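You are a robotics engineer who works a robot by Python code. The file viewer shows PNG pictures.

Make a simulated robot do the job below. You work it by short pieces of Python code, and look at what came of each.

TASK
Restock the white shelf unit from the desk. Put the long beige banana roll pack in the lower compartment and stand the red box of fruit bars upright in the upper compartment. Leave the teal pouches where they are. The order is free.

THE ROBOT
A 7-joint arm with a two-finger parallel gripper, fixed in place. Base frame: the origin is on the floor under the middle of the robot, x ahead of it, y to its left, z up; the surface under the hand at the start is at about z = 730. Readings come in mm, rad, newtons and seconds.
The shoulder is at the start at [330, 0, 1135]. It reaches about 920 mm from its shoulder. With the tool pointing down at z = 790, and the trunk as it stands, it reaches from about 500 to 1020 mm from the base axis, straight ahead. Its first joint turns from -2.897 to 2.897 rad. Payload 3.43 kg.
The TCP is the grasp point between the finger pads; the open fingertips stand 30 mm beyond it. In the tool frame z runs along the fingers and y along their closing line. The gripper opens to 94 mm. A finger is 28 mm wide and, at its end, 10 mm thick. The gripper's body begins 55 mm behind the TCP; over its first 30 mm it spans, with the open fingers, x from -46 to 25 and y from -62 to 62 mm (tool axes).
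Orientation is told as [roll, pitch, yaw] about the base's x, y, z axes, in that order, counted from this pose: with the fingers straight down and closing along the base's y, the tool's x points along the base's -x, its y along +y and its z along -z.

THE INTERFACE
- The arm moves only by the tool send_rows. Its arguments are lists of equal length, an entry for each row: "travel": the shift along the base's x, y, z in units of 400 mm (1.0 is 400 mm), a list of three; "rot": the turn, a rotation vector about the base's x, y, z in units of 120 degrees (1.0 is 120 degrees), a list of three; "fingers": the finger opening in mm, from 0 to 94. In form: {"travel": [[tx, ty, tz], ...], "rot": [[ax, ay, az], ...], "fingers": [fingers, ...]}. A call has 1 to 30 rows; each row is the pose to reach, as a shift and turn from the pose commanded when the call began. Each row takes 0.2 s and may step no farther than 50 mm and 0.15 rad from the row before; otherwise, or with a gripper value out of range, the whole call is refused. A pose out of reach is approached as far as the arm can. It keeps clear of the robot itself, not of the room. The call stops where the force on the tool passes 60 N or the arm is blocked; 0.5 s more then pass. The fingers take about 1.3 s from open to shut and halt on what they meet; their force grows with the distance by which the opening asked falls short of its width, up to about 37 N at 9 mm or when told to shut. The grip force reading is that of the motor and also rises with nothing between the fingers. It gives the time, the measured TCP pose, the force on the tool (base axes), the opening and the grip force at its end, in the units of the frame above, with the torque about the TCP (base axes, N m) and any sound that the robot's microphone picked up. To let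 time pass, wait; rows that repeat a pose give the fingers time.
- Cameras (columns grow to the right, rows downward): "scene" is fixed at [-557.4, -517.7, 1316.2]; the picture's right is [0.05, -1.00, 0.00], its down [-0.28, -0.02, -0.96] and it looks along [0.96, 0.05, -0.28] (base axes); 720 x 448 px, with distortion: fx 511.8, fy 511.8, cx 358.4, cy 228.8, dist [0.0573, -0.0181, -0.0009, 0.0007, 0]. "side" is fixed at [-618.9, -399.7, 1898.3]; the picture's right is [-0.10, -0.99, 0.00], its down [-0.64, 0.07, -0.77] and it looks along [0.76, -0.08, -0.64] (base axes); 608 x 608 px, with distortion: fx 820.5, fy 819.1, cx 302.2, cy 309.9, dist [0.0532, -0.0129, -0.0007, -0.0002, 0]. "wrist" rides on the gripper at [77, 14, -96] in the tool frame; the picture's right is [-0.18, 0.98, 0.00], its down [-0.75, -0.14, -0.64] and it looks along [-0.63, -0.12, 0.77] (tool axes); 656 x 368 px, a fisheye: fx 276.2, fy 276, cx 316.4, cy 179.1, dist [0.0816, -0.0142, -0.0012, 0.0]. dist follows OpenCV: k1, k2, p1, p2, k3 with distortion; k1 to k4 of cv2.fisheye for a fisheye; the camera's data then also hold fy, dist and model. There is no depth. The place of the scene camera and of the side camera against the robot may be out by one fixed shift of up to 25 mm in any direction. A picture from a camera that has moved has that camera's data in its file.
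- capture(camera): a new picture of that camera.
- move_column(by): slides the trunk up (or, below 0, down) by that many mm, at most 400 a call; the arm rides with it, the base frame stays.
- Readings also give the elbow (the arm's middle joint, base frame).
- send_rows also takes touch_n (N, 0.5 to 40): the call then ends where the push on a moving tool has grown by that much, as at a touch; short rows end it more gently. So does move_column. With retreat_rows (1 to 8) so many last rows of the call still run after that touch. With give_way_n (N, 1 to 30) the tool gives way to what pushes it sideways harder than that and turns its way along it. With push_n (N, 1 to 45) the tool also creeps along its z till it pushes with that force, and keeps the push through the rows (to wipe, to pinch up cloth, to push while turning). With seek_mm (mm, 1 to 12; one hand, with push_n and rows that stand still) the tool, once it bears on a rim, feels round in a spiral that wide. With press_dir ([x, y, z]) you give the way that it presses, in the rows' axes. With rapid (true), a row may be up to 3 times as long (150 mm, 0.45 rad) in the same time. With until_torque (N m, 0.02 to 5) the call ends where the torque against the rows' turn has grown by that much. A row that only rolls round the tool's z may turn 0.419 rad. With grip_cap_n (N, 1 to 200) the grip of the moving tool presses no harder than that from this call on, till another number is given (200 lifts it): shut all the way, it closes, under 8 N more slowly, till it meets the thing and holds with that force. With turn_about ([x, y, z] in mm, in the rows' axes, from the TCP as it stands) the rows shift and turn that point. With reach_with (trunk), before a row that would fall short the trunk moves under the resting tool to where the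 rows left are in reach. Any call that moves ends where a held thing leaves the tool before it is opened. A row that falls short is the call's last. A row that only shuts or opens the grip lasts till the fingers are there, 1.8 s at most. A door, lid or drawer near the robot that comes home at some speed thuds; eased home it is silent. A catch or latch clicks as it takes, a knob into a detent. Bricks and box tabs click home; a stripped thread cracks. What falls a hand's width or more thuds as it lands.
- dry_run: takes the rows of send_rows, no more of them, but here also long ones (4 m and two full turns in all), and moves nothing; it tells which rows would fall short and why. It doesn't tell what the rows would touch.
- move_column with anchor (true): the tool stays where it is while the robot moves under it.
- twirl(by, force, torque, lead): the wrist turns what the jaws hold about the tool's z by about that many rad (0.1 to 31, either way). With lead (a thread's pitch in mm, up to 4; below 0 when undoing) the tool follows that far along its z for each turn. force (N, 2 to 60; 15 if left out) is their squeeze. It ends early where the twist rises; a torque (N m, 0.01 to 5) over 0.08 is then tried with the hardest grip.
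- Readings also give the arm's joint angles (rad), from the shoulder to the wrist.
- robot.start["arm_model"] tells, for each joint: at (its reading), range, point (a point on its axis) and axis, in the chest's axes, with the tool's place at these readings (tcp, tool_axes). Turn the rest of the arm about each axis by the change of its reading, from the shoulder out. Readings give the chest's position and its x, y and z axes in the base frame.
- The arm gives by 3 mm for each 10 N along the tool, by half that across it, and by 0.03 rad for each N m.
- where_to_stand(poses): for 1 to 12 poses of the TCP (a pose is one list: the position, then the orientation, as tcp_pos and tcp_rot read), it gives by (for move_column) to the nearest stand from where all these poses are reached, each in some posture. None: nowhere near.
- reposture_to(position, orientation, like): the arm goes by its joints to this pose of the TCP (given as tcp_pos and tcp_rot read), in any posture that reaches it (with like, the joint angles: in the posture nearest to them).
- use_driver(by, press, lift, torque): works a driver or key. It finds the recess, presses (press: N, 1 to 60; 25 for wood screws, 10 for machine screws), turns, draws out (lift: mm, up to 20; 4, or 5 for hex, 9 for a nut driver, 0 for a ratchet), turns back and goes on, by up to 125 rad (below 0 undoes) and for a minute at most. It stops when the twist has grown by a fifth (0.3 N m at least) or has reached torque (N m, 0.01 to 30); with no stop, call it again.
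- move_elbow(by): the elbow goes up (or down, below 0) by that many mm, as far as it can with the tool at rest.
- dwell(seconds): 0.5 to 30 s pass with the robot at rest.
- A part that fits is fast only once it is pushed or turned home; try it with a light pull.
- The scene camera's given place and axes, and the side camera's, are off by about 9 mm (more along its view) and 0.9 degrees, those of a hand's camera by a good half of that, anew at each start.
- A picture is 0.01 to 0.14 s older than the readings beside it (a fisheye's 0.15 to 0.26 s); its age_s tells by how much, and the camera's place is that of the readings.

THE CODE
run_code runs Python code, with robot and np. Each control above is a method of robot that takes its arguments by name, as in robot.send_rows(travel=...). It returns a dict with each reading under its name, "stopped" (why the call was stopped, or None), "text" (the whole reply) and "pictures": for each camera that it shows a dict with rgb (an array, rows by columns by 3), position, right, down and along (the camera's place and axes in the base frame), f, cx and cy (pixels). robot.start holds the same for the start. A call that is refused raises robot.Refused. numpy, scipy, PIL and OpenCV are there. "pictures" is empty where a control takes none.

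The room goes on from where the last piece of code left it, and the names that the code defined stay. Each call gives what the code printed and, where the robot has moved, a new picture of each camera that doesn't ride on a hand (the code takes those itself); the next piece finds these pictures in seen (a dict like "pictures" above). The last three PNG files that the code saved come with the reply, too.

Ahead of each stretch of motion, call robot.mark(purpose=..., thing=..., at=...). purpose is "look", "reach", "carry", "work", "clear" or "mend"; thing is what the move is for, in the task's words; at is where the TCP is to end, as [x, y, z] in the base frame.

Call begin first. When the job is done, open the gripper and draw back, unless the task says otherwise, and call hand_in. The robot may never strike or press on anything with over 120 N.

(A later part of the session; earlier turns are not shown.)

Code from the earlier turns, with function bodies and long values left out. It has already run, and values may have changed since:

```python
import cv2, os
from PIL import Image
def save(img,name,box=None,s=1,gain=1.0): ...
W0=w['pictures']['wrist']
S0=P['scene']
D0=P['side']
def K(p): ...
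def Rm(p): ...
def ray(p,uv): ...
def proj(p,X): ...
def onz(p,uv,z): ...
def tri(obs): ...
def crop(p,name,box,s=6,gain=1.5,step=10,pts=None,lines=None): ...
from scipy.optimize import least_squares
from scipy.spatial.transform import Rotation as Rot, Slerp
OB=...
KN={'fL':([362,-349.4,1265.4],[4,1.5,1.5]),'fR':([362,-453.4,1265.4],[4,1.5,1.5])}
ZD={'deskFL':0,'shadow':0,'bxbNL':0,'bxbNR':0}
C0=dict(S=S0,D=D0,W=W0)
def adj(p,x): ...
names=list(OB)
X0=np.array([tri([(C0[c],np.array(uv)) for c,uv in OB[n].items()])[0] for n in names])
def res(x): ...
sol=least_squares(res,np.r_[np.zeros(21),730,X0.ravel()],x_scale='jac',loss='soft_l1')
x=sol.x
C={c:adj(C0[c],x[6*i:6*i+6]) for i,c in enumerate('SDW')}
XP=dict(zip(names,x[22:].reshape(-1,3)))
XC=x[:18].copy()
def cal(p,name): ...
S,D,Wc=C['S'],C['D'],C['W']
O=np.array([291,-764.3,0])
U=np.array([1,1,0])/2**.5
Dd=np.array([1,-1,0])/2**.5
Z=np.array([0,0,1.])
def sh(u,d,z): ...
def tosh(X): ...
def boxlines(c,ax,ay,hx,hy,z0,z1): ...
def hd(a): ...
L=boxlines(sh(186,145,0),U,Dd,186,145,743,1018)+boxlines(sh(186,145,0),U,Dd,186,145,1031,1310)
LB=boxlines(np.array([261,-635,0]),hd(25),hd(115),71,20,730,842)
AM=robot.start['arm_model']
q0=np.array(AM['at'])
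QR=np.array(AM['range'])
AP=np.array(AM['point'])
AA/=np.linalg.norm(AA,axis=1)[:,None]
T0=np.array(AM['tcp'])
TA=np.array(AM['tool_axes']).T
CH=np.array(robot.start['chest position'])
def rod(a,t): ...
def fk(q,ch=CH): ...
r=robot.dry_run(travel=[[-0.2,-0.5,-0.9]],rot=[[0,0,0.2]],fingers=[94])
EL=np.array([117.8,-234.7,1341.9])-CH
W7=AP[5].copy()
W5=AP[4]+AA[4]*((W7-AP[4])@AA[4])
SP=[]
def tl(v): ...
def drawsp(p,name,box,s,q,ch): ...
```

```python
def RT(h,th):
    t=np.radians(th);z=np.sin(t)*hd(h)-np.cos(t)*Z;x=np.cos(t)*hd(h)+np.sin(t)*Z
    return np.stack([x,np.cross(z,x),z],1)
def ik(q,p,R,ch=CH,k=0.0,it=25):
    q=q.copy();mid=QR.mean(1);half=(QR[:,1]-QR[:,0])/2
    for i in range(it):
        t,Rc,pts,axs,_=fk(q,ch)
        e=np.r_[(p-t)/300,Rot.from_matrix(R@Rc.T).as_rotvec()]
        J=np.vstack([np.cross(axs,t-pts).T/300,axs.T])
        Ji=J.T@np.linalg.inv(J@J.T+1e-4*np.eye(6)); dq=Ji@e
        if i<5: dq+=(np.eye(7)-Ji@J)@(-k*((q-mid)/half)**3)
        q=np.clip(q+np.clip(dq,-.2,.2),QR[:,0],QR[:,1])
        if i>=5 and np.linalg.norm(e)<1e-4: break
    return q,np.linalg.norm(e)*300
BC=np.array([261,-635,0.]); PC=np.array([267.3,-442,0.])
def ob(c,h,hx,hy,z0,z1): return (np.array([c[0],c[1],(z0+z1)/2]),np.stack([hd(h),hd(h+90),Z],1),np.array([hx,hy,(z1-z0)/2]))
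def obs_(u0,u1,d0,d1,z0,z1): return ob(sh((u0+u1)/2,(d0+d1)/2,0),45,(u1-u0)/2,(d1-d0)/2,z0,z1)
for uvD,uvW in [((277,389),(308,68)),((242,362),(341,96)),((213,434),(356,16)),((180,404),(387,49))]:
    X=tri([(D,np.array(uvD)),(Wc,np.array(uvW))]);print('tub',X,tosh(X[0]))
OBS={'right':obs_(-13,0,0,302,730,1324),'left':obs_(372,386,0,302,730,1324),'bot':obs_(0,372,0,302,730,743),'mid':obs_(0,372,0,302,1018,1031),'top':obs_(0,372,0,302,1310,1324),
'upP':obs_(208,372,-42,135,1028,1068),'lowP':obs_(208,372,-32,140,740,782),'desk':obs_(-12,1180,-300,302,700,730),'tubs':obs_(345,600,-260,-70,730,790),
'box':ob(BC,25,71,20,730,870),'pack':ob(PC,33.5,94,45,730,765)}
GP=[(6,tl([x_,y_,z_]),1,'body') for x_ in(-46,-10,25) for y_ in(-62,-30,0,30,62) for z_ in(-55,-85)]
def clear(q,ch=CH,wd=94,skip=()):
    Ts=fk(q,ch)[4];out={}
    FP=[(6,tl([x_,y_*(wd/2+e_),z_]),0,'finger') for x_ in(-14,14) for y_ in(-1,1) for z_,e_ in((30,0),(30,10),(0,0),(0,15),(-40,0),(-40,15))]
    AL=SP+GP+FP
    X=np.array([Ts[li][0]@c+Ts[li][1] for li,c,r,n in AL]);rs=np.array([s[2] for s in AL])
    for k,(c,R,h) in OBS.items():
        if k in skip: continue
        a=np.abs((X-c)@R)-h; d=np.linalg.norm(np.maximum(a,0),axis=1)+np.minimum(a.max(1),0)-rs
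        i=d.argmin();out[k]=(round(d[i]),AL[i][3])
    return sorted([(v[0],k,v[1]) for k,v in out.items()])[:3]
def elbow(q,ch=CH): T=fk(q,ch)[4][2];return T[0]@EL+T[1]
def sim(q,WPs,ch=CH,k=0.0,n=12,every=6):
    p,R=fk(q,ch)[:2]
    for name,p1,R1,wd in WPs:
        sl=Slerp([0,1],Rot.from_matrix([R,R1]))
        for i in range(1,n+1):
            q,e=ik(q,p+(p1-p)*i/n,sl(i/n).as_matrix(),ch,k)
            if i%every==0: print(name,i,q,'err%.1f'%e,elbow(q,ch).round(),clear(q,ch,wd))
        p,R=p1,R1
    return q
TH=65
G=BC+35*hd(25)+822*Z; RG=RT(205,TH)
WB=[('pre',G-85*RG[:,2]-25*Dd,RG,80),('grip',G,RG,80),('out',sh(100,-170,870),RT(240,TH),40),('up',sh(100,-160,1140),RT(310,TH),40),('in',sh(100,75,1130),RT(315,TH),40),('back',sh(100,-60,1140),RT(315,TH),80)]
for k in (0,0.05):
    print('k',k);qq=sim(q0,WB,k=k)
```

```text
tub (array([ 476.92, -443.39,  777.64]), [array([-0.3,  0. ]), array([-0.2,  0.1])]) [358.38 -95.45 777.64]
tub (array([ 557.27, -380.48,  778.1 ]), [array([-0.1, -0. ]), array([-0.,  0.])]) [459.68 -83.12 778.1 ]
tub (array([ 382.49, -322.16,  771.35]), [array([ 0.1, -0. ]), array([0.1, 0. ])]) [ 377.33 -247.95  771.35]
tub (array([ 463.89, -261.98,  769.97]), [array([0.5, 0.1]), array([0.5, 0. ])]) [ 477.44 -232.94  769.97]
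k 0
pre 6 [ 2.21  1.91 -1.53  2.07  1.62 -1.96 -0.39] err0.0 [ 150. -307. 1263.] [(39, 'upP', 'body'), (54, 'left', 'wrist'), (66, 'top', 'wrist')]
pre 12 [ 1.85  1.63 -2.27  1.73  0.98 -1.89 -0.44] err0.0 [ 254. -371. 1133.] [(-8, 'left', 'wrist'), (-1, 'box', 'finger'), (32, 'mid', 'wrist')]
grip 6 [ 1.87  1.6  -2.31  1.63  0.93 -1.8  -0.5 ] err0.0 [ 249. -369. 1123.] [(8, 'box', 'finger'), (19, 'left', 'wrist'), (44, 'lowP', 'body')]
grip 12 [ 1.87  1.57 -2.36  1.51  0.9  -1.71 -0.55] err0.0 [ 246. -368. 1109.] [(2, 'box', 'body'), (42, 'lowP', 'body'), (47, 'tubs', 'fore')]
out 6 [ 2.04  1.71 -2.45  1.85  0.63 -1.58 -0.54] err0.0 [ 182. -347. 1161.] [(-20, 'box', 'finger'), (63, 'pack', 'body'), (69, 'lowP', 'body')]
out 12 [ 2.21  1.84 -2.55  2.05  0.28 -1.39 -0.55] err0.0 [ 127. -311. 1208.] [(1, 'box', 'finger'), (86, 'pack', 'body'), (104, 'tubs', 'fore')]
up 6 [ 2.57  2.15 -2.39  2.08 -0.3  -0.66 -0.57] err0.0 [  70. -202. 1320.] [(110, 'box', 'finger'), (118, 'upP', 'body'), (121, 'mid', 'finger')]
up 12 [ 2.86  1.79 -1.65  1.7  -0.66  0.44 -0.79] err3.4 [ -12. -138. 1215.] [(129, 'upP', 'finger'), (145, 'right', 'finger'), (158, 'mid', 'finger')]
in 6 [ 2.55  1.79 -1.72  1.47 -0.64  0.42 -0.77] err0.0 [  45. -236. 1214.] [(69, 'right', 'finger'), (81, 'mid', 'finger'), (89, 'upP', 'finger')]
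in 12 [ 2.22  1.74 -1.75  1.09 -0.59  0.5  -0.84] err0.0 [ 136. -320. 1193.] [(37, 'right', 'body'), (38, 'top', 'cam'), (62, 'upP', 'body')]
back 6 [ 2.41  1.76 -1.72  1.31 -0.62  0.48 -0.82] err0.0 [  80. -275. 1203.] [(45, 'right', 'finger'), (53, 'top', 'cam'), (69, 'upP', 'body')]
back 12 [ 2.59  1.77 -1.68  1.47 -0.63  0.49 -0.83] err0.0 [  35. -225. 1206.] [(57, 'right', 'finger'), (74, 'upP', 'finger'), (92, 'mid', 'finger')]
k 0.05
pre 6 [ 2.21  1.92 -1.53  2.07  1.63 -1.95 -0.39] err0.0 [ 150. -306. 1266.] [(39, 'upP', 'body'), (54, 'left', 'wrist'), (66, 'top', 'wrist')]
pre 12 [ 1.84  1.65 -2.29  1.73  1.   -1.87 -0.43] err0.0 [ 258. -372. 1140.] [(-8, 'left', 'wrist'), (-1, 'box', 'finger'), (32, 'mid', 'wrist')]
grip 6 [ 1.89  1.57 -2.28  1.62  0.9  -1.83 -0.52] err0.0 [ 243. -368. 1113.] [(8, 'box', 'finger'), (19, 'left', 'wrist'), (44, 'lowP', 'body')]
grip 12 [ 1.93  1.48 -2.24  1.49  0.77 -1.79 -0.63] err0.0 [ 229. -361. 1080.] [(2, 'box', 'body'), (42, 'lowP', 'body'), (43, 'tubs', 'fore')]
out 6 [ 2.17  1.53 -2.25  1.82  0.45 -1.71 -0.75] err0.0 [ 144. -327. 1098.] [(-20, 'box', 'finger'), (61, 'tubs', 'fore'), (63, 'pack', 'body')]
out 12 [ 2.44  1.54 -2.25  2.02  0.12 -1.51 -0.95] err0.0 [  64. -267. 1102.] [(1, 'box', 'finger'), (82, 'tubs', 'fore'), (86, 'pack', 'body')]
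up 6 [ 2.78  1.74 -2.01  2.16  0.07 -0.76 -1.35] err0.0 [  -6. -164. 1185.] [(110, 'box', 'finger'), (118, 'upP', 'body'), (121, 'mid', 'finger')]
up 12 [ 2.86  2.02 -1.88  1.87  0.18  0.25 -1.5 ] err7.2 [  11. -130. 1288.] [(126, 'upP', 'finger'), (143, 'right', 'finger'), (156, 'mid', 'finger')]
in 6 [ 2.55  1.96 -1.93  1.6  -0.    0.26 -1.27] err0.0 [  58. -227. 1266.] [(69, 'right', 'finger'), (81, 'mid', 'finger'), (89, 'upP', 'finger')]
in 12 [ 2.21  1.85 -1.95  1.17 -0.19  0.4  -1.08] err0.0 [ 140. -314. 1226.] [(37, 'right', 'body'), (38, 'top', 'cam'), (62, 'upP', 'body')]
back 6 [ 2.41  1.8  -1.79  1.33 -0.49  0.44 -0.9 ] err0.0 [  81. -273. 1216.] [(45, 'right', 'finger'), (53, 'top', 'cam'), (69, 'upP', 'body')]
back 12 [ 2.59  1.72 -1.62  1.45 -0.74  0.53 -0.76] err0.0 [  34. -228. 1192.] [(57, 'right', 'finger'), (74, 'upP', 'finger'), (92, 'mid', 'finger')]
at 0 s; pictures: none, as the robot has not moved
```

```python
from scipy.interpolate import PchipInterpolator
def path(W,step=34,rstep=0.10,nmin=3):
    # W: list of (pos, heading, tilt); smooth, eased rows through them
    A=np.array([np.r_[p,h,t] for p,h,t in W])
    ds=[max(np.linalg.norm(A[i+1,:3]-A[i,:3])/step,Rot.from_matrix(RT(*A[i+1,3:])@RT(*A[i,3:]).T).magnitude()/rstep,1e-3) for i in range(len(A)-1)]
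    s=np.r_[0,np.cumsum(ds)];f=PchipInterpolator(s,A)
    n=max(nmin,int(np.ceil(s[-1]+2)))
    v=np.array([min(1,(i+1)/3,(n-i)/3) for i in range(n)]);t=np.cumsum(v)/v.sum()*s[-1]
    return [(a[:3],a[3],a[4]) for a in f(t)]
cur=dict(p=np.array(robot.start['tcp_pos']),R=RT(180,0),h=180,t=0,q=np.array(robot.start['joint angles']),ch=CH.copy())
def rows(PS,fing):
    fing=list(np.broadcast_to(fing,len(PS)))
    return dict(travel=[((p-cur['p'])/400).tolist() for p,h,t in PS],rot=[(Rot.from_matrix(RT(h,t)@cur['R'].T).as_rotvec()/np.radians(120)).tolist() for p,h,t in PS],fingers=[float(f) for f in fing])
def simp(PS,wd=94,k=0.02,q=None,ch=None,skip=(),every=1):
    q=cur['q'] if q is None else q; ch=cur['ch'] if ch is None else ch
    for i,(p,h,t) in enumerate(PS):
        q,e=ik(q,p,RT(h,t),ch,k)
        if i%every==0 or i==len(PS)-1: print(i,tosh(p).round(),round(h),round(t),q,'e%.0f'%e,clear(q,ch,wd,skip))
    return q
G=BC+40*hd(25)+822*Z
A1=(sh(160,-135,965),236,62); A2=(BC+78*hd(25)+6*hd(115)+885*Z,221,67); A3=(BC+58*hd(25)+848*Z,208,66); A4=(G,205,65)
print(tosh(cur['p']),tosh(A2[0]),tosh(G))
P1=path([(cur['p'],180,0),(sh(215,-190,1120),218,32),A1,A2]); P2=path([A2,A3,A4],step=20,rstep=.06)
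q=simp(P1);q=simp(P2,q=q)
print(robot.dry_run(**rows(P1+P2,94))['text'])
C1=(G+22*Z,206,65);C2=(sh(112,-125,885),245,65);C3=(sh(108,-150,1000),282,65);C4=(sh(108,-140,1128),303,65);C5=(sh(104,-70,1146),311,65);C6=(sh(100,70,1136),315,65)
P3=path([A4,C1,C2,C3,C4,C5,C6],step=38,rstep=.125)
q=simp(P3,q=q,wd=40,skip=('box',))
print(robot.dry_run(**rows(P1[1::2]+P2[1::2]+P3[::2],94))['text'])
```

```text
[ 312.75 -200.46 1295.4 ] [145.56 -91.6  885.  ] [107.8  -98.96 822.  ]
0 [ 309. -202. 1290.] 182 1 [ 2.41  2.09 -0.92  1.79  2.27 -2.01 -0.32] e0 [(125, 'top', 'body'), (144, 'left', 'body'), (220, 'upP', 'finger')]
1 [ 300. -203. 1278.] 185 3 [ 2.42  2.08 -0.95  1.81  2.24 -2.01 -0.4 ] e0 [(124, 'top', 'body'), (144, 'left', 'body'), (210, 'upP', 'finger')]
2 [ 288. -206. 1260.] 190 6 [ 2.43  2.06 -0.99  1.85  2.19 -2.01 -0.5 ] e0 [(123, 'top', 'body'), (144, 'left', 'body'), (195, 'upP', 'finger')]
3 [ 275. -207. 1241.] 195 10 [ 2.43  2.04 -1.02  1.9   2.12 -2.01 -0.59] e0 [(122, 'top', 'body'), (144, 'left', 'body'), (180, 'upP', 'finger')]
4 [ 263. -207. 1222.] 199 13 [ 2.44  2.01 -1.06  1.95  2.04 -2.01 -0.66] e0 [(123, 'top', 'body'), (145, 'left', 'body'), (165, 'upP', 'finger')]
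5 [ 252. -206. 1202.] 203 17 [ 2.44  1.98 -1.1   2.01  1.95 -2.   -0.73] e0 [(129, 'top', 'body'), (146, 'left', 'body'), (149, 'upP', 'finger')]
6 [ 241. -204. 1182.] 207 20 [ 2.44  1.95 -1.15  2.07  1.85 -1.99 -0.8 ] e0 [(134, 'upP', 'finger'), (137, 'top', 'wrist'), (146, 'left', 'body')]
7 [ 231. -201. 1161.] 211 24 [ 2.44  1.92 -1.21  2.12  1.74 -1.97 -0.86] e0 [(119, 'upP', 'finger'), (132, 'top', 'wrist'), (141, 'left', 'wrist')]
8 [ 222. -196. 1139.] 215 28 [ 2.44  1.9  -1.28  2.17  1.62 -1.94 -0.9 ] e0 [(105, 'upP', 'finger'), (129, 'top', 'wrist'), (137, 'left', 'wrist')]
9 [ 214. -189. 1117.] 218 33 [ 2.43  1.88 -1.36  2.21  1.5  -1.91 -0.93] e0 [(93, 'upP', 'finger'), (128, 'top', 'wrist'), (133, 'left', 'wrist')]
10 [ 206. -181. 1094.] 222 37 [ 2.42  1.86 -1.46  2.26  1.35 -1.87 -0.96] e0 [(79, 'upP', 'finger'), (129, 'mid', 'finger'), (130, 'left', 'wrist')]
11 [ 198. -173. 1071.] 226 43 [ 2.41  1.85 -1.57  2.29  1.18 -1.83 -0.97] e0 [(69, 'upP', 'finger'), (115, 'mid', 'finger'), (129, 'left', 'wrist')]
12 [ 189. -164. 1046.] 230 48 [ 2.4   1.83 -1.7   2.31  0.99 -1.79 -0.97] e0 [(61, 'upP', 'finger'), (103, 'mid', 'finger'), (129, 'left', 'wrist')]
13 [ 180. -155. 1021.] 233 54 [ 2.38  1.8  -1.83  2.3   0.8  -1.76 -0.96] e0 [(55, 'upP', 'finger'), (93, 'mid', 'finger'), (125, 'box', 'finger')]
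14 [ 171. -146.  995.] 235 58 [ 2.35  1.77 -1.95  2.27  0.63 -1.74 -0.94] e0 [(47, 'upP', 'finger'), (84, 'mid', 'finger'), (100, 'box', 'finger')]
15 [ 161. -136.  969.] 236 62 [ 2.31  1.73 -2.04  2.21  0.51 -1.72 -0.92] e0 [(41, 'upP', 'body'), (74, 'box', 'finger'), (82, 'mid', 'body')]
16 [ 154. -125.  942.] 234 64 [ 2.26  1.67 -2.11  2.12  0.45 -1.74 -0.88] e0 [(40, 'upP', 'body'), (47, 'box', 'finger'), (75, 'mid', 'body')]
17 [ 149. -109.  914.] 229 66 [ 2.17  1.6  -2.13  1.99  0.46 -1.81 -0.83] e0 [(21, 'box', 'finger'), (34, 'upP', 'wrist'), (68, 'mid', 'body')]
18 [147. -97. 895.] 224 67 [ 2.1   1.54 -2.13  1.87  0.49 -1.86 -0.8 ] e0 [(20, 'box', 'finger'), (23, 'upP', 'wrist'), (50, 'left', 'wrist')]
19 [146. -92. 885.] 221 67 [ 2.06  1.51 -2.13  1.81  0.5  -1.88 -0.79] e0 [(23, 'upP', 'wrist'), (25, 'box', 'finger'), (37, 'left', 'wrist')]
0 [145. -91. 883.] 220 67 [ 2.06  1.5  -2.12  1.79  0.51 -1.9  -0.79] e0 [(22, 'upP', 'wrist'), (25, 'box', 'finger'), (33, 'left', 'wrist')]
1 [143. -90. 879.] 217 67 [ 2.04  1.48 -2.1   1.75  0.53 -1.92 -0.78] e0 [(22, 'upP', 'wrist'), (25, 'box', 'finger'), (27, 'left', 'wrist')]
2 [138. -91. 871.] 214 67 [ 2.02  1.45 -2.09  1.7   0.55 -1.93 -0.77] e0 [(23, 'left', 'wrist'), (24, 'box', 'finger'), (27, 'upP', 'wrist')]
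3 [133. -91. 861.] 211 66 [ 2.    1.43 -2.08  1.64  0.57 -1.94 -0.76] e0 [(23, 'left', 'wrist'), (25, 'box', 'finger'), (35, 'upP', 'wrist')]
4 [126. -93. 851.] 209 66 [ 1.99  1.41 -2.08  1.58  0.59 -1.93 -0.75] e0 [(25, 'box', 'finger'), (27, 'left', 'wrist'), (43, 'mid', 'wrist')]
5 [118. -95. 838.] 207 66 [ 1.98  1.38 -2.08  1.52  0.59 -1.92 -0.75] e0 [(23, 'box', 'body'), (34, 'left', 'wrist'), (46, 'tubs', 'fore')]
6 [111. -97. 827.] 205 65 [ 1.98  1.37 -2.08  1.48  0.59 -1.9  -0.75] e0 [(12, 'box', 'body'), (39, 'tubs', 'fore'), (42, 'left', 'fore')]
7 [108. -99. 822.] 205 65 [ 1.98  1.36 -2.08  1.46  0.59 -1.89 -0.75] e0 [(7, 'box', 'body'), (36, 'tubs', 'fore'), (39, 'lowP', 'body')]
every row is in reach
0 [108. -99. 836.] 205 65 [ 1.99  1.37 -2.07  1.5   0.59 -1.9  -0.77] e0 [(45, 'left', 'fore'), (48, 'tubs', 'fore'), (51, 'lowP', 'body')]
1 [108. -99. 849.] 207 65 [ 2.02  1.4  -2.06  1.55  0.58 -1.91 -0.78] e0 [(42, 'mid', 'wrist'), (42, 'upP', 'wrist'), (47, 'left', 'wrist')]
2 [ 108. -102.  859.] 212 65 [ 2.06  1.43 -2.08  1.63  0.54 -1.87 -0.81] e0 [(34, 'upP', 'wrist'), (44, 'mid', 'wrist'), (52, 'left', 'wrist')]
3 [ 109. -106.  865.] 219 65 [ 2.12  1.46 -2.11  1.73  0.47 -1.81 -0.84] e0 [(38, 'upP', 'wrist'), (59, 'mid', 'wrist'), (66, 'left', 'wrist')]
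4 [ 111. -112.  870.] 227 65 [ 2.19  1.5  -2.15  1.83  0.37 -1.72 -0.88] e0 [(55, 'upP', 'wrist'), (76, 'lowP', 'body'), (77, 'tubs', 'fore')]
5 [ 111. -118.  875.] 235 65 [ 2.26  1.53 -2.19  1.91  0.27 -1.61 -0.92] e0 [(78, 'upP', 'wrist'), (82, 'tubs', 'fore'), (84, 'lowP', 'body')]
6 [ 112. -124.  882.] 243 65 [ 2.34  1.57 -2.22  1.98  0.18 -1.49 -0.96] e0 [(91, 'tubs', 'fore'), (97, 'upP', 'body'), (98, 'lowP', 'body')]
7 [ 112. -129.  894.] 250 65 [ 2.41  1.61 -2.23  2.02  0.1  -1.36 -1.  ] e0 [(95, 'upP', 'body'), (105, 'tubs', 'fore'), (110, 'pack', 'body')]
8 [ 111. -135.  911.] 257 65 [ 2.49  1.65 -2.22  2.07  0.03 -1.22 -1.05] e0 [(95, 'upP', 'body'), (119, 'mid', 'body'), (126, 'tubs', 'fore')]
9 [ 110. -141.  932.] 264 65 [ 2.57  1.7  -2.2   2.1  -0.02 -1.06 -1.1 ] e0 [(94, 'upP', 'body'), (123, 'mid', 'body'), (141, 'right', 'finger')]
10 [ 109. -146.  956.] 271 65 [ 2.64  1.74 -2.16  2.11 -0.06 -0.89 -1.14] e0 [(96, 'upP', 'body'), (119, 'mid', 'finger'), (148, 'right', 'finger')]
11 [ 108. -149.  982.] 278 65 [ 2.71  1.79 -2.12  2.11 -0.07 -0.7  -1.18] e0 [(104, 'upP', 'body'), (111, 'mid', 'finger'), (152, 'right', 'finger')]
12 [ 108. -150. 1011.] 284 65 [ 2.76  1.83 -2.06  2.09 -0.07 -0.52 -1.22] e0 [(106, 'mid', 'finger'), (112, 'upP', 'finger'), (151, 'right', 'finger')]
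13 [ 108. -149. 1052.] 291 65 [ 2.81  1.9  -1.99  2.06 -0.04 -0.33 -1.24] e0 [(107, 'upP', 'finger'), (108, 'mid', 'finger'), (147, 'right', 'finger')]
14 [ 108. -146. 1095.] 297 65 [ 2.83  1.97 -1.93  2.   -0.   -0.13 -1.26] e0 [(107, 'upP', 'finger'), (122, 'mid', 'finger'), (142, 'right', 'finger')]
15 [ 108. -141. 1125.] 302 65 [ 2.84  2.01 -1.89  1.93  0.02  0.03 -1.27] e0 [(109, 'upP', 'finger'), (133, 'mid', 'finger'), (136, 'right', 'finger')]
16 [ 107. -119. 1139.] 307 65 [ 2.77  2.01 -1.88  1.84  0.02  0.15 -1.29] e0 [(101, 'upP', 'finger'), (116, 'right', 'finger'), (125, 'mid', 'finger')]
17 [ 104.  -76. 1146.] 311 65 [ 2.65  2.   -1.91  1.71  0.04  0.23 -1.29] e0 [(85, 'right', 'finger'), (92, 'upP', 'finger'), (104, 'mid', 'finger')]
18 [ 103.  -40. 1146.] 312 65 [ 2.54  1.99 -1.94  1.6   0.04  0.26 -1.28] e0 [(72, 'right', 'finger'), (85, 'top', 'cam'), (91, 'mid', 'finger')]
19 [ 102.   -3. 1145.] 314 65 [ 2.44  1.97 -1.97  1.49  0.04  0.3  -1.27] e0 [(54, 'top', 'cam'), (59, 'right', 'body'), (77, 'upP', 'body')]
20 [ 101.   33. 1142.] 315 65 [ 2.33  1.95 -2.    1.37  0.04  0.33 -1.26] e0 [(32, 'top', 'cam'), (38, 'right', 'body'), (70, 'upP', 'body')]
21 [ 100.   58. 1138.] 315 65 [ 2.26  1.93 -2.03  1.28  0.04  0.35 -1.24] e0 [(30, 'top', 'cam'), (37, 'right', 'body'), (68, 'upP', 'body')]
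22 [ 100.   70. 1136.] 315 65 [ 2.22  1.91 -2.04  1.23  0.03  0.36 -1.23] e0 [(32, 'top', 'cam'), (37, 'right', 'body'), (67, 'upP', 'body')]
every row is in reach
at 0 s; pictures: scene, side
```

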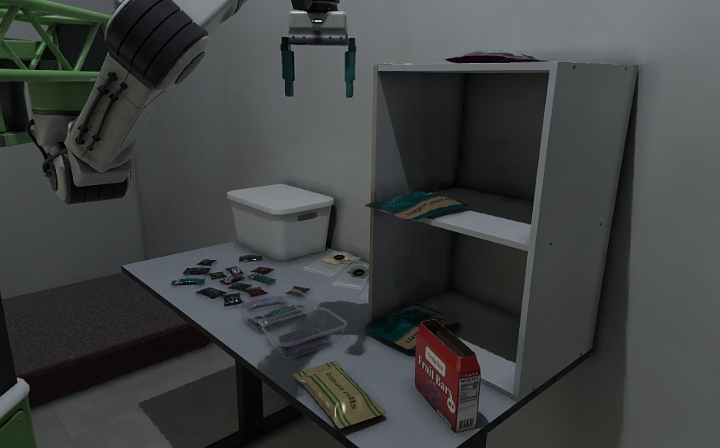

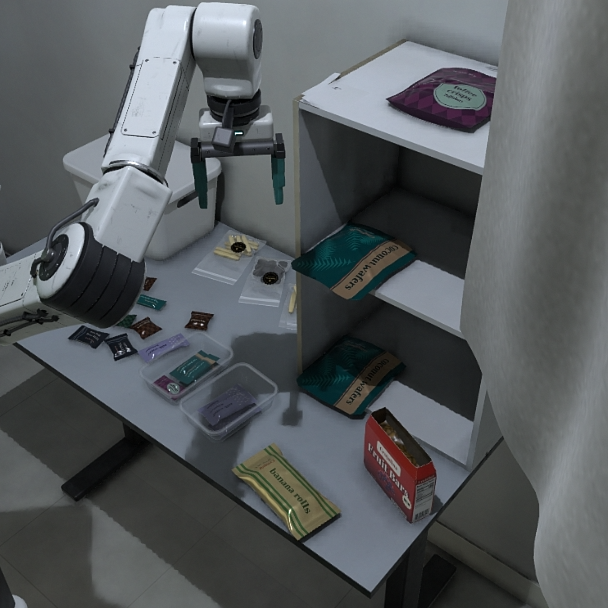

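```python
def go(PS,fing,**kw):
    r=robot.send_rows(**rows(PS,fing),**kw)
    p,h,t=PS[-1]
    if r['stopped'] is None: cur.update(p=np.array(p,float),R=RT(h,t),h=h,t=t)
    else: cur.update(p=np.array(r['tcp_pos']),R=Rot.from_euler('xyz',r['tcp_rot']).as_matrix()@RT(180,0))
    cur.update(q=np.array(r['joint angles']),ch=np.array(r['chest position']))
    print(r['text']);print('aim',np.array(p),'shelf',tosh(r['tcp_pos']),'rot err',np.degrees(Rot.from_matrix(Rot.from_euler('xyz',r['tcp_rot']).as_matrix()@RT(180,0)@RT(h,t).T).as_rotvec()),clear(cur['q'],cur['ch'],r['width']))
    return r
robot.mark(purpose='reach',thing='red box of fruit bars',at=G.round().tolist())
A1=(sh(154,-125,942),232,64)
P1=path([(cur['p'],180,0),(sh(215,-190,1120),216,32),A1])
r=go(P1,94)
W1=robot.capture(camera='wrist')['pictures']['wrist']
Rt0=RT(180,0)
def calw(p,r):
    Rt=Rot.from_euler('xyz',r['tcp_rot']).as_matrix()@Rt0; M=Rt@Rt0.T
    return adj(p,np.r_[M@XC[12:15],M@XC[15:18]])
r1=r
LT=boxlines(BC,hd(25),hd(115),64,15,866,868)
crop(calw(W1,r),'a.png',(0,0,656,368),s=2,step=40,lines=LB+LT+L)
```

```text
t: 4.1
tcp_pos: [309.8, -567.7, 942.2]
tcp_rot: [-0.004, 1.118, 0.902]
ft_force: [-0.2, -0.3, 0.4]
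ft_torque: [0.01, -0.01, 0.02]
width: 93.9
grip_force: 0.0
joint angles: [2.213, 1.738, -2.15, 2.112, 0.527, -1.731, -0.798]
elbow: [134.9, -314.2, 1176.8]
joints allow a turn about the tool's z of: [5.236, -1.745]
trunk travel left (down, up): [-330.0, 280.0]
chest position: [330.5, -0.9, 1133.8]
chest axes: [[1.0, 0.0, -0.0001], [0.0, 1.0, 0.0001], [0.0001, -0.0001, 1.0]]
aim [ 311.51 -567.02  942.  ] shelf [ 152.31 -125.72  942.2 ] rot err [-0.11 -0.04 -0.11] [(38, 'upP', 'body'), (47, 'box', 'finger'), (72, 'mid', 'body')]
at 4 s; pictures: scene, side, a.png
```

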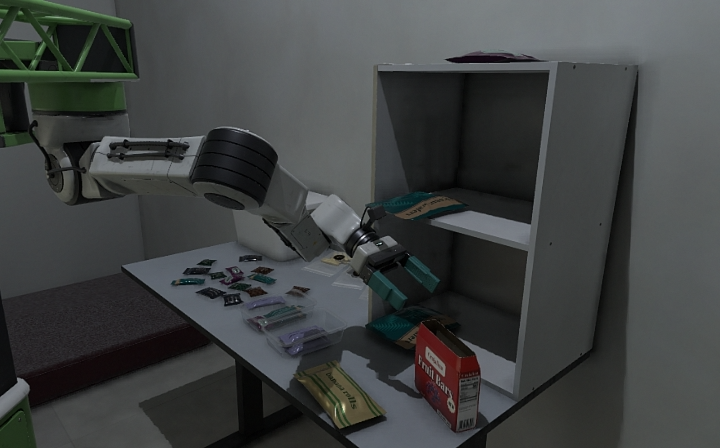

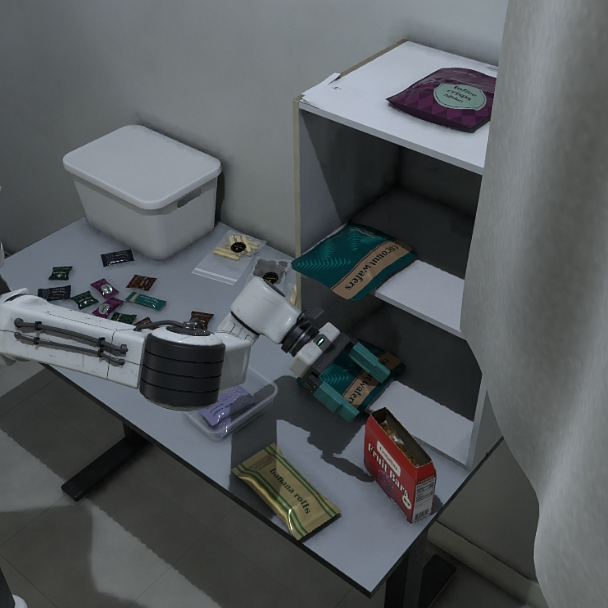

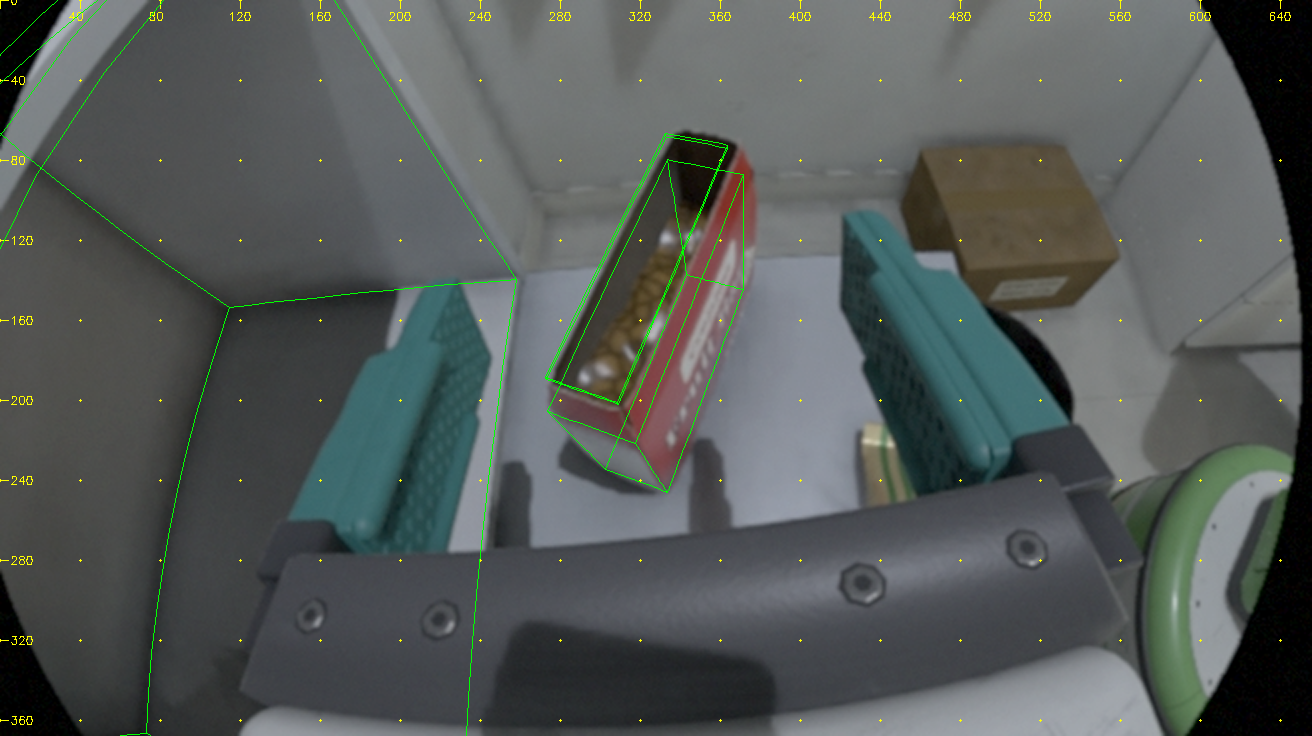

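```python
Wc1=calw(W1,r1)
crop(Wc1,'a.png',(240,50,420,260),s=5,step=10)
for n,uv in [('bxtFL',(309,202.5)),('bxtFR',(274.5,190)),('bxtNL',(368,72)),('bxtNR',(335,65)),('bxbNL',(375,143))]:
    print(n,tri([(S,np.array(OB[n]['S'])),(D,np.array(OB[n]['D'])),(Wc1,np.array(uv))]))
print(onz(Wc1,(333.5,246),730))
drawsp(cal(seen['side'],'side'),'b.png',(120,230,460,470),3,cur['q'],cur['ch'])
drawsp(cal(seen['scene'],'scene'),'c.png',(170,110,500,350),3,cur['q'],cur['ch'])
print(fk(cur['q'],cur['ch'])[0])
BC=np.array([260.5,-633.8,0]);G=BC+41*hd(24.3)+822*Z
A2=(BC+76*hd(24.3)+6*hd(114)+880*Z,222,68); A3=(BC+57*hd(24.3)+845*Z,208,66.5); A4=(G,204.3,65)
P2=path([(cur['p'],cur['h'],cur['t']),A2,A3,A4],step=22,rstep=.07)
simp(P2,k=0);print(robot.dry_run(**rows(P2,94))['text'])
```

```text
bxtFL (array([ 313.14, -593.1 ,  868.25]), [array([0.3, 0.2]), array([-0.5, -0.1]), array([-0.1, -0.3])])
bxtFR (array([ 325.44, -619.4 ,  870.01]), [array([-0.4, -0. ]), array([-0.2,  0.5]), array([-1.6, -0.8])])
bxtNL (array([ 194.48, -646.51,  868.51]), [array([-0.2, -0.3]), array([-0.6,  0.9]), array([-1.5, -0.7])])
bxtNR (array([ 206.53, -673.74,  867.33]), [array([ 0.4, -0.8]), array([0.3, 0.4]), array([0.9, 1.2])])
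bxbNL (array([ 185.37, -645.46,  734.35]), [array([-1.2, -0.3]), array([-0.3,  0.8]), array([-1.7, -1. ])])
[ 316.92 -586.19  730.  ]
[ 310.68 -568.91  942.07]
0 [ 153. -120.  934.] 231 65 [ 2.19  1.72 -2.16  2.09  0.52 -1.75 -0.78] e0 [(39, 'box', 'finger'), (41, 'upP', 'body'), (69, 'mid', 'body')]
1 [ 152. -111.  919.] 229 66 [ 2.14  1.68 -2.19  2.02  0.52 -1.78 -0.76] e0 [(25, 'box', 'finger'), (37, 'upP', 'wrist'), (67, 'mid', 'body')]
2 [ 148. -100.  899.] 226 67 [ 2.08  1.63 -2.21  1.93  0.53 -1.81 -0.73] e0 [(17, 'box', 'finger'), (29, 'upP', 'wrist'), (60, 'left', 'wrist')]
3 [145. -94. 883.] 223 68 [ 2.04  1.59 -2.22  1.84  0.55 -1.83 -0.71] e0 [(24, 'box', 'finger'), (31, 'upP', 'wrist'), (44, 'left', 'wrist')]
4 [141. -91. 871.] 219 68 [ 2.01  1.55 -2.21  1.77  0.59 -1.85 -0.7 ] e0 [(21, 'box', 'finger'), (33, 'left', 'wrist'), (35, 'upP', 'wrist')]
5 [136. -91. 862.] 215 68 [ 1.98  1.52 -2.19  1.7   0.63 -1.87 -0.69] e0 [(23, 'box', 'finger'), (26, 'left', 'wrist'), (39, 'upP', 'wrist')]
6 [129. -92. 853.] 211 67 [ 1.97  1.5  -2.18  1.63  0.67 -1.89 -0.68] e0 [(25, 'box', 'finger'), (25, 'left', 'wrist'), (44, 'upP', 'wrist')]
7 [122. -94. 841.] 207 66 [ 1.95  1.47 -2.17  1.56  0.7  -1.88 -0.67] e0 [(26, 'box', 'finger'), (31, 'left', 'wrist'), (50, 'lowP', 'body')]
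8 [114. -97. 829.] 205 65 [ 1.94  1.44 -2.17  1.51  0.71 -1.86 -0.67] e0 [(14, 'box', 'body'), (40, 'left', 'wrist'), (42, 'lowP', 'body')]
9 [109. -99. 822.] 204 65 [ 1.94  1.43 -2.17  1.48  0.71 -1.85 -0.67] e0 [(8, 'box', 'body'), (39, 'lowP', 'body'), (39, 'tubs', 'fore')]
every row is in reach
at 4 s; pictures: scene, side, a.png, b.png, c.png
```

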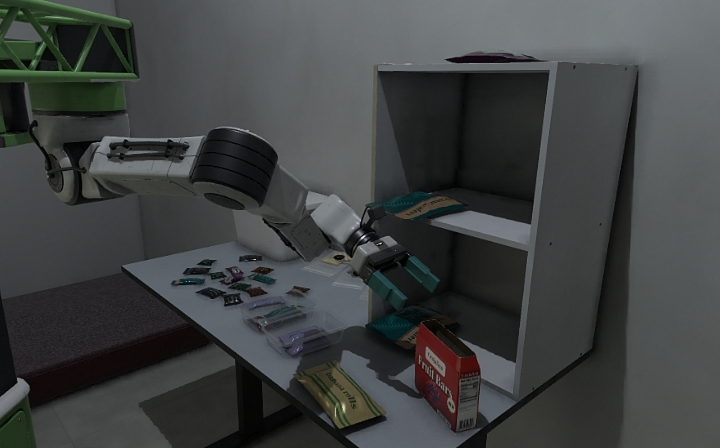

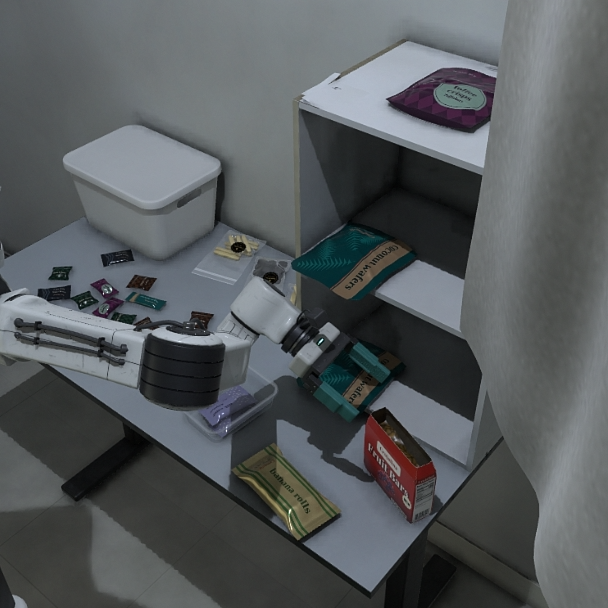

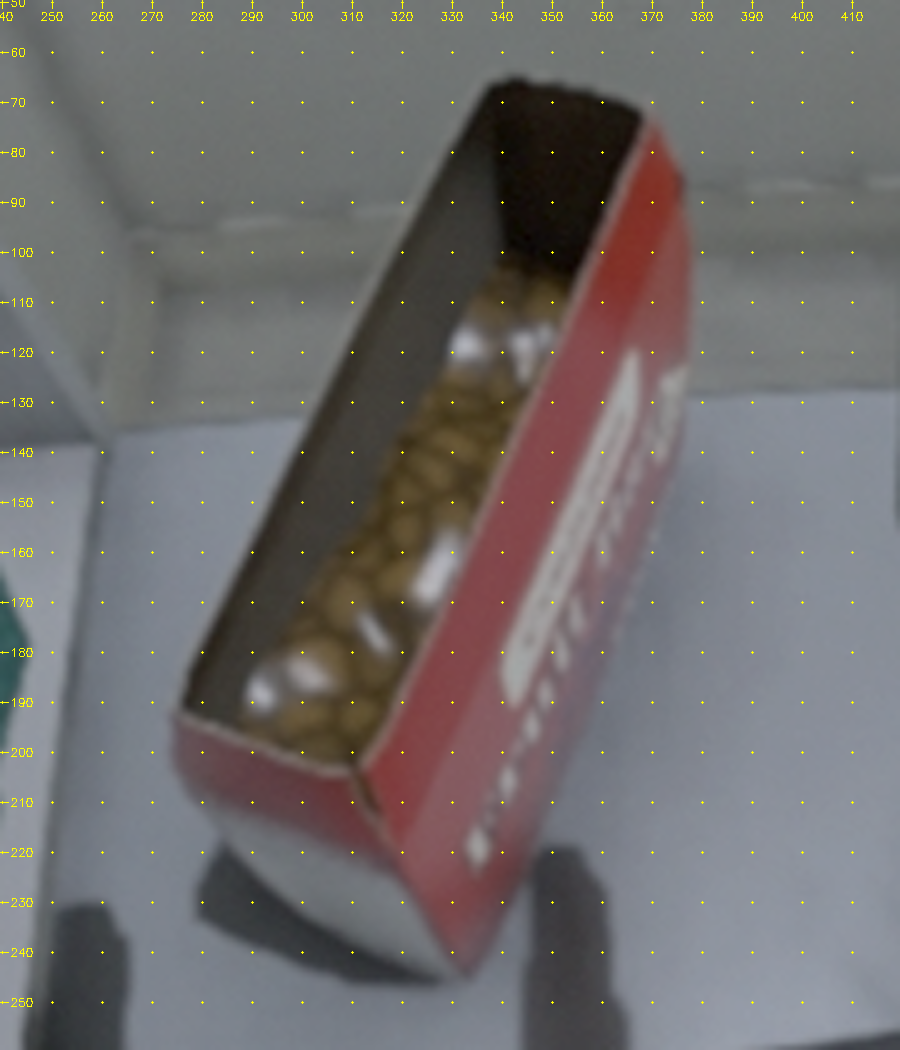

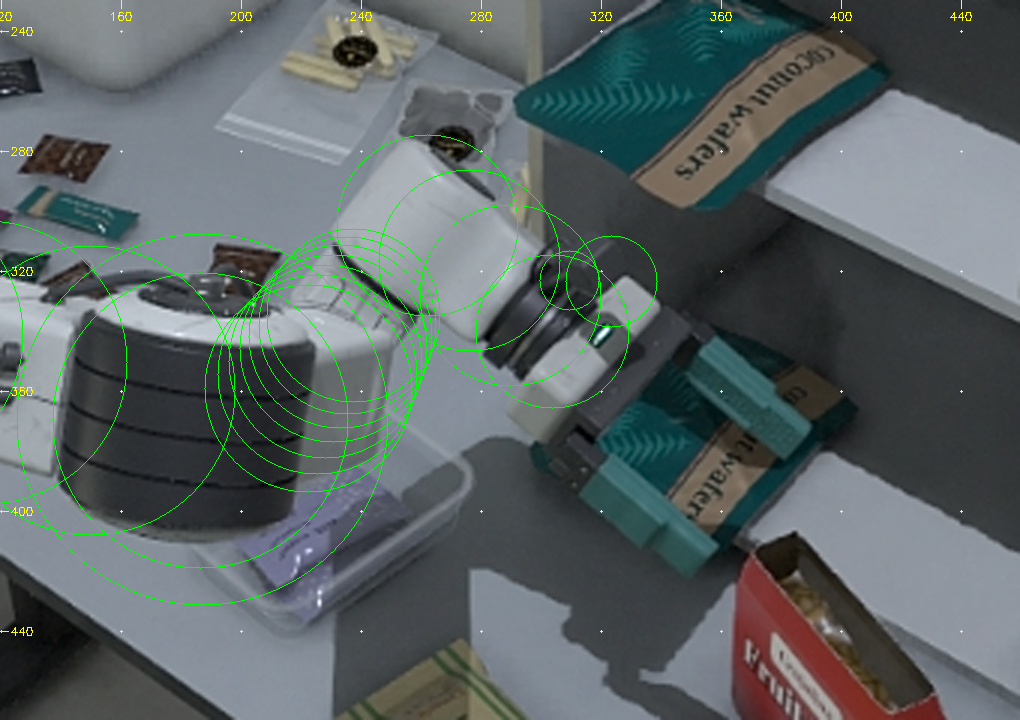

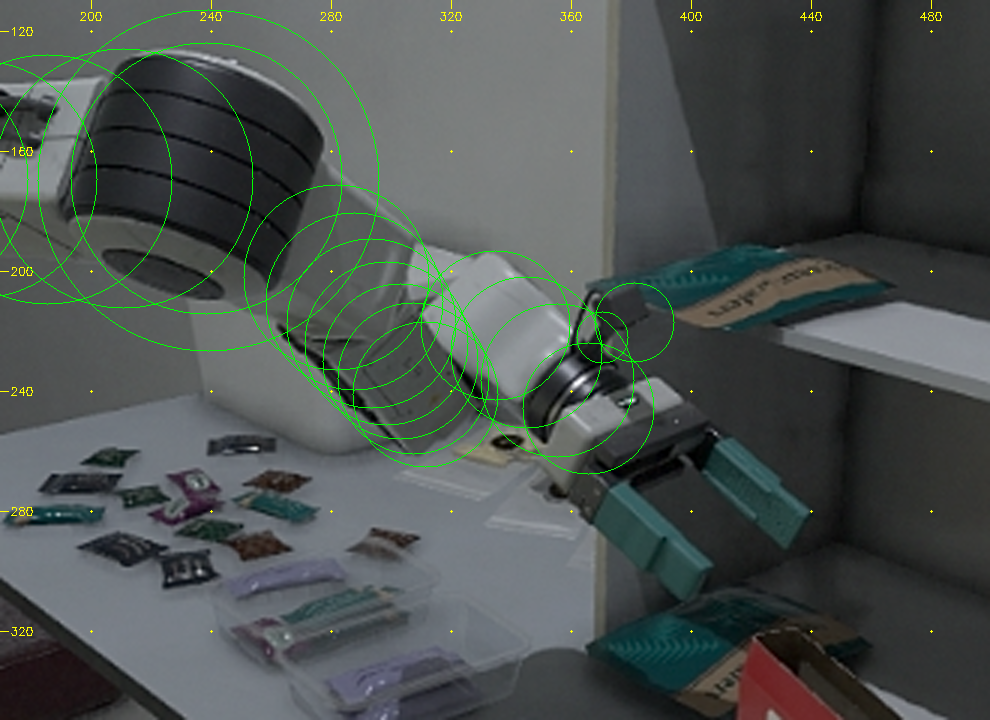

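```python
robot.mark(purpose='reach',thing='red box of fruit bars',at=G.round().tolist())
r=go(P2,[94]*5+[90,84,78,72,68])
W2=calw(robot.capture(camera='wrist')['pictures']['wrist'],r)
LB=boxlines(BC,hd(24.3),hd(114.3),71,20,730,842);LT=boxlines(BC,hd(24.3),hd(114.3),65,15,867,869)
crop(W2,'a.png',(0,0,656,368),s=2,step=40,lines=LB+LT)
crop(cal(robot.capture(camera='scene')['pictures']['scene'],'scene'),'b.png',(280,220,540,448),s=4,step=40)
```

```text
t: 6.5
tcp_pos: [297.6, -616.5, 822.0]
tcp_rot: [0.0, 1.129, 0.423]
ft_force: [0.0, -0.2, 0.7]
ft_torque: [-0.01, 0.02, 0.0]
width: 68.2
grip_force: 0.1
joint angles: [1.943, 1.424, -2.168, 1.475, 0.709, -1.845, -0.67]
elbow: [227.4, -347.0, 1062.8]
joints allow a turn about the tool's z of: [4.538, -2.443]
trunk travel left (down, up): [-330.0, 280.0]
chest position: [330.2, -0.5, 1137.6]
chest axes: [[1.0, 0.0, -0.0001], [0.0, 1.0, 0.0001], [0.0001, -0.0001, 1.0]]
aim [ 297.87 -616.93  822.  ] shelf [109.18 -99.84 822.  ] rot err [ 0.13 -0.29 -0.06] [(8, 'box', 'body'), (38, 'lowP', 'body'), (39, 'tubs', 'fore')]
at 7 s; pictures: scene, side, a.png, b.png
```

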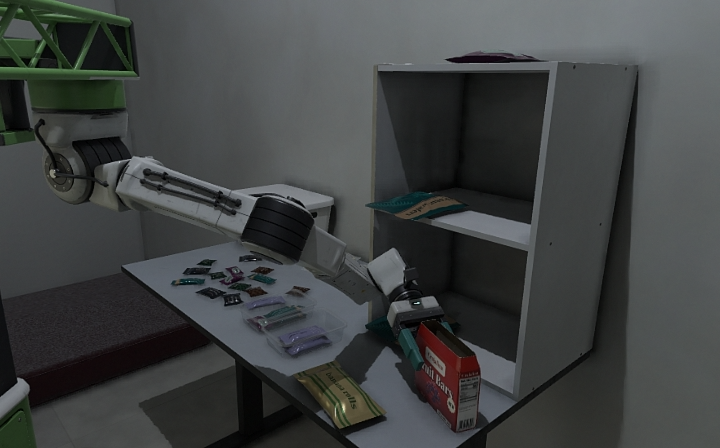

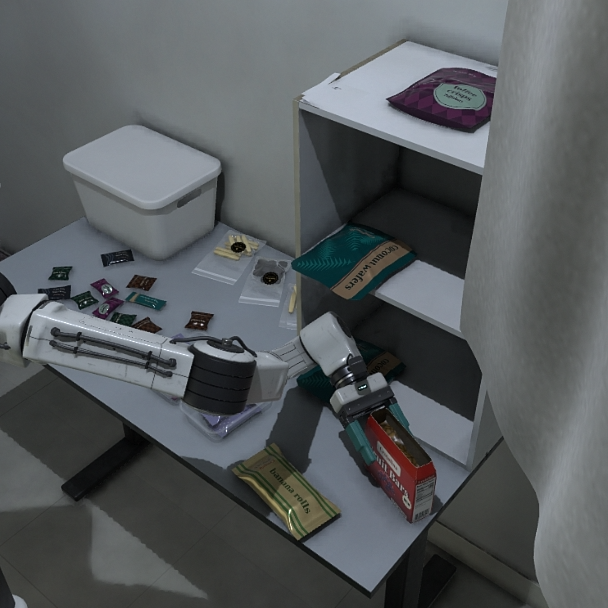

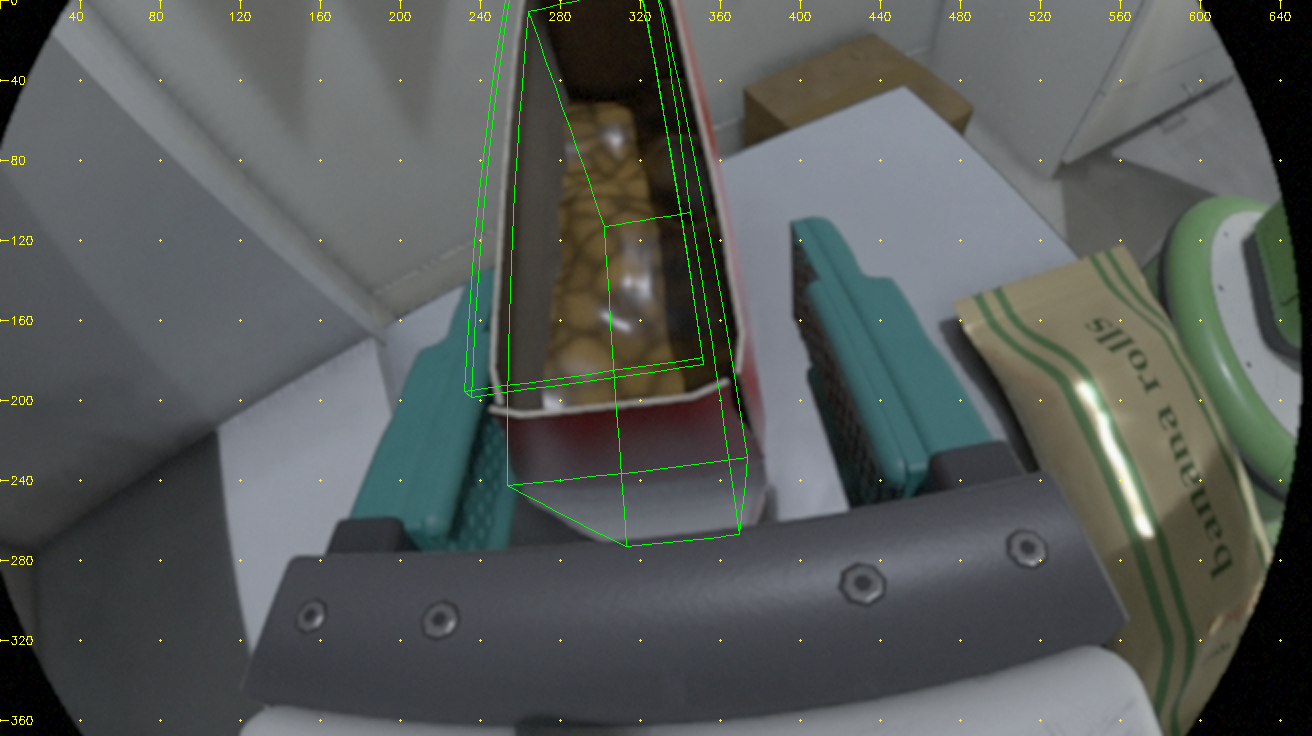

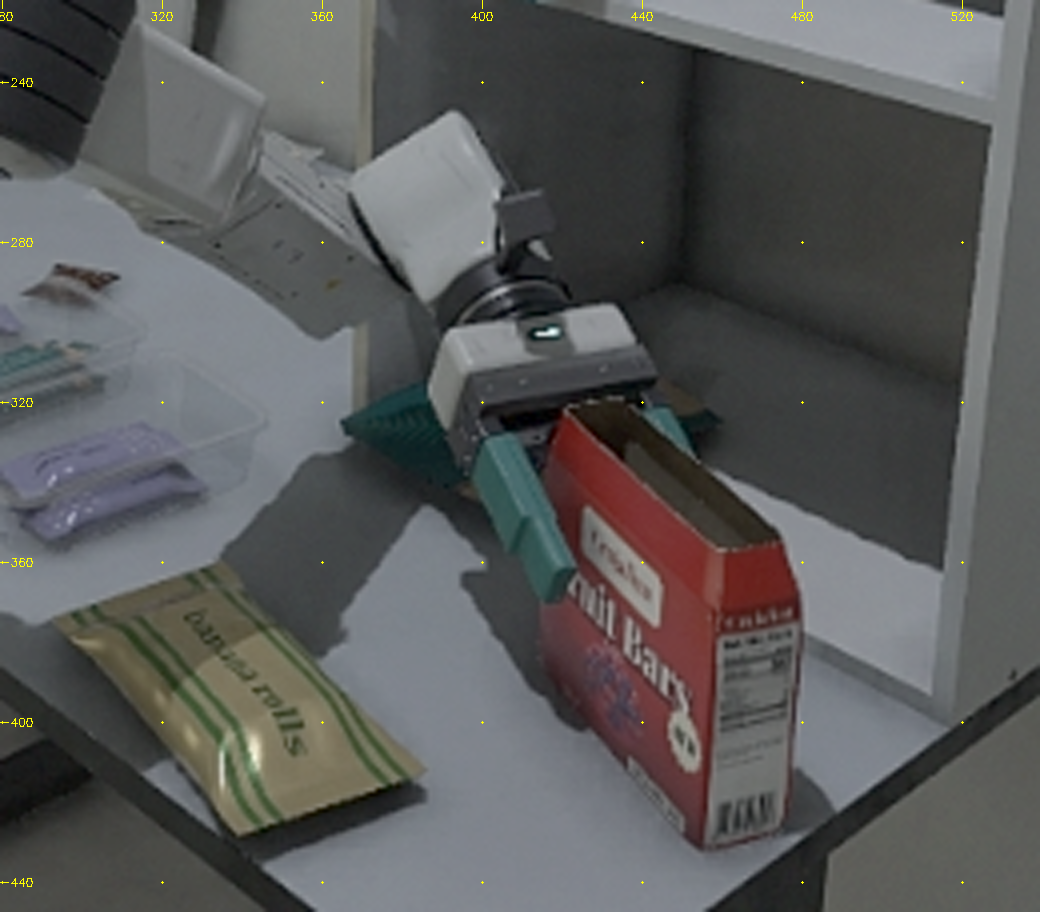

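```python
G=G+2*hd(114.3)
robot.mark(purpose='reach',thing='red box of fruit bars',at=G.round().tolist())
r=go([(G,204.3,65)]*2,[56,0],grip_cap_n=20)
W3=calw(robot.capture(camera='wrist')['pictures']['wrist'],r)
crop(W3,'a.png',(0,0,656,368),s=2,step=40,lines=LB+LT)
```

```text
t: 8.1
tcp_pos: [295.6, -615.0, 822.4]
tcp_rot: [0.003, 1.132, 0.425]
ft_force: [-0.5, -0.3, -0.2]
ft_torque: [-0.04, 0.08, -0.02]
width: 49.6
grip_force: 17.6
joint angles: [1.948, 1.426, -2.166, 1.482, 0.709, -1.848, -0.67]
elbow: [223.9, -350.6, 1062.8]
joints allow a turn about the tool's z of: [4.538, -2.443]
trunk travel left (down, up): [-330.0, 280.0]
chest position: [330.2, -0.5, 1137.6]
chest axes: [[1.0, 0.0, -0.0001], [0.0, 1.0, 0.0001], [0.0001, -0.0001, 1.0]]
aim [ 297.04 -615.11  822.  ] shelf [ 108.82 -102.32  822.4 ] rot err [ 0.12 -0.1  -0.1 ] [(1, 'box', 'finger'), (40, 'lowP', 'body'), (41, 'tubs', 'fore')]
at 8 s; pictures: scene, side, a.png
```

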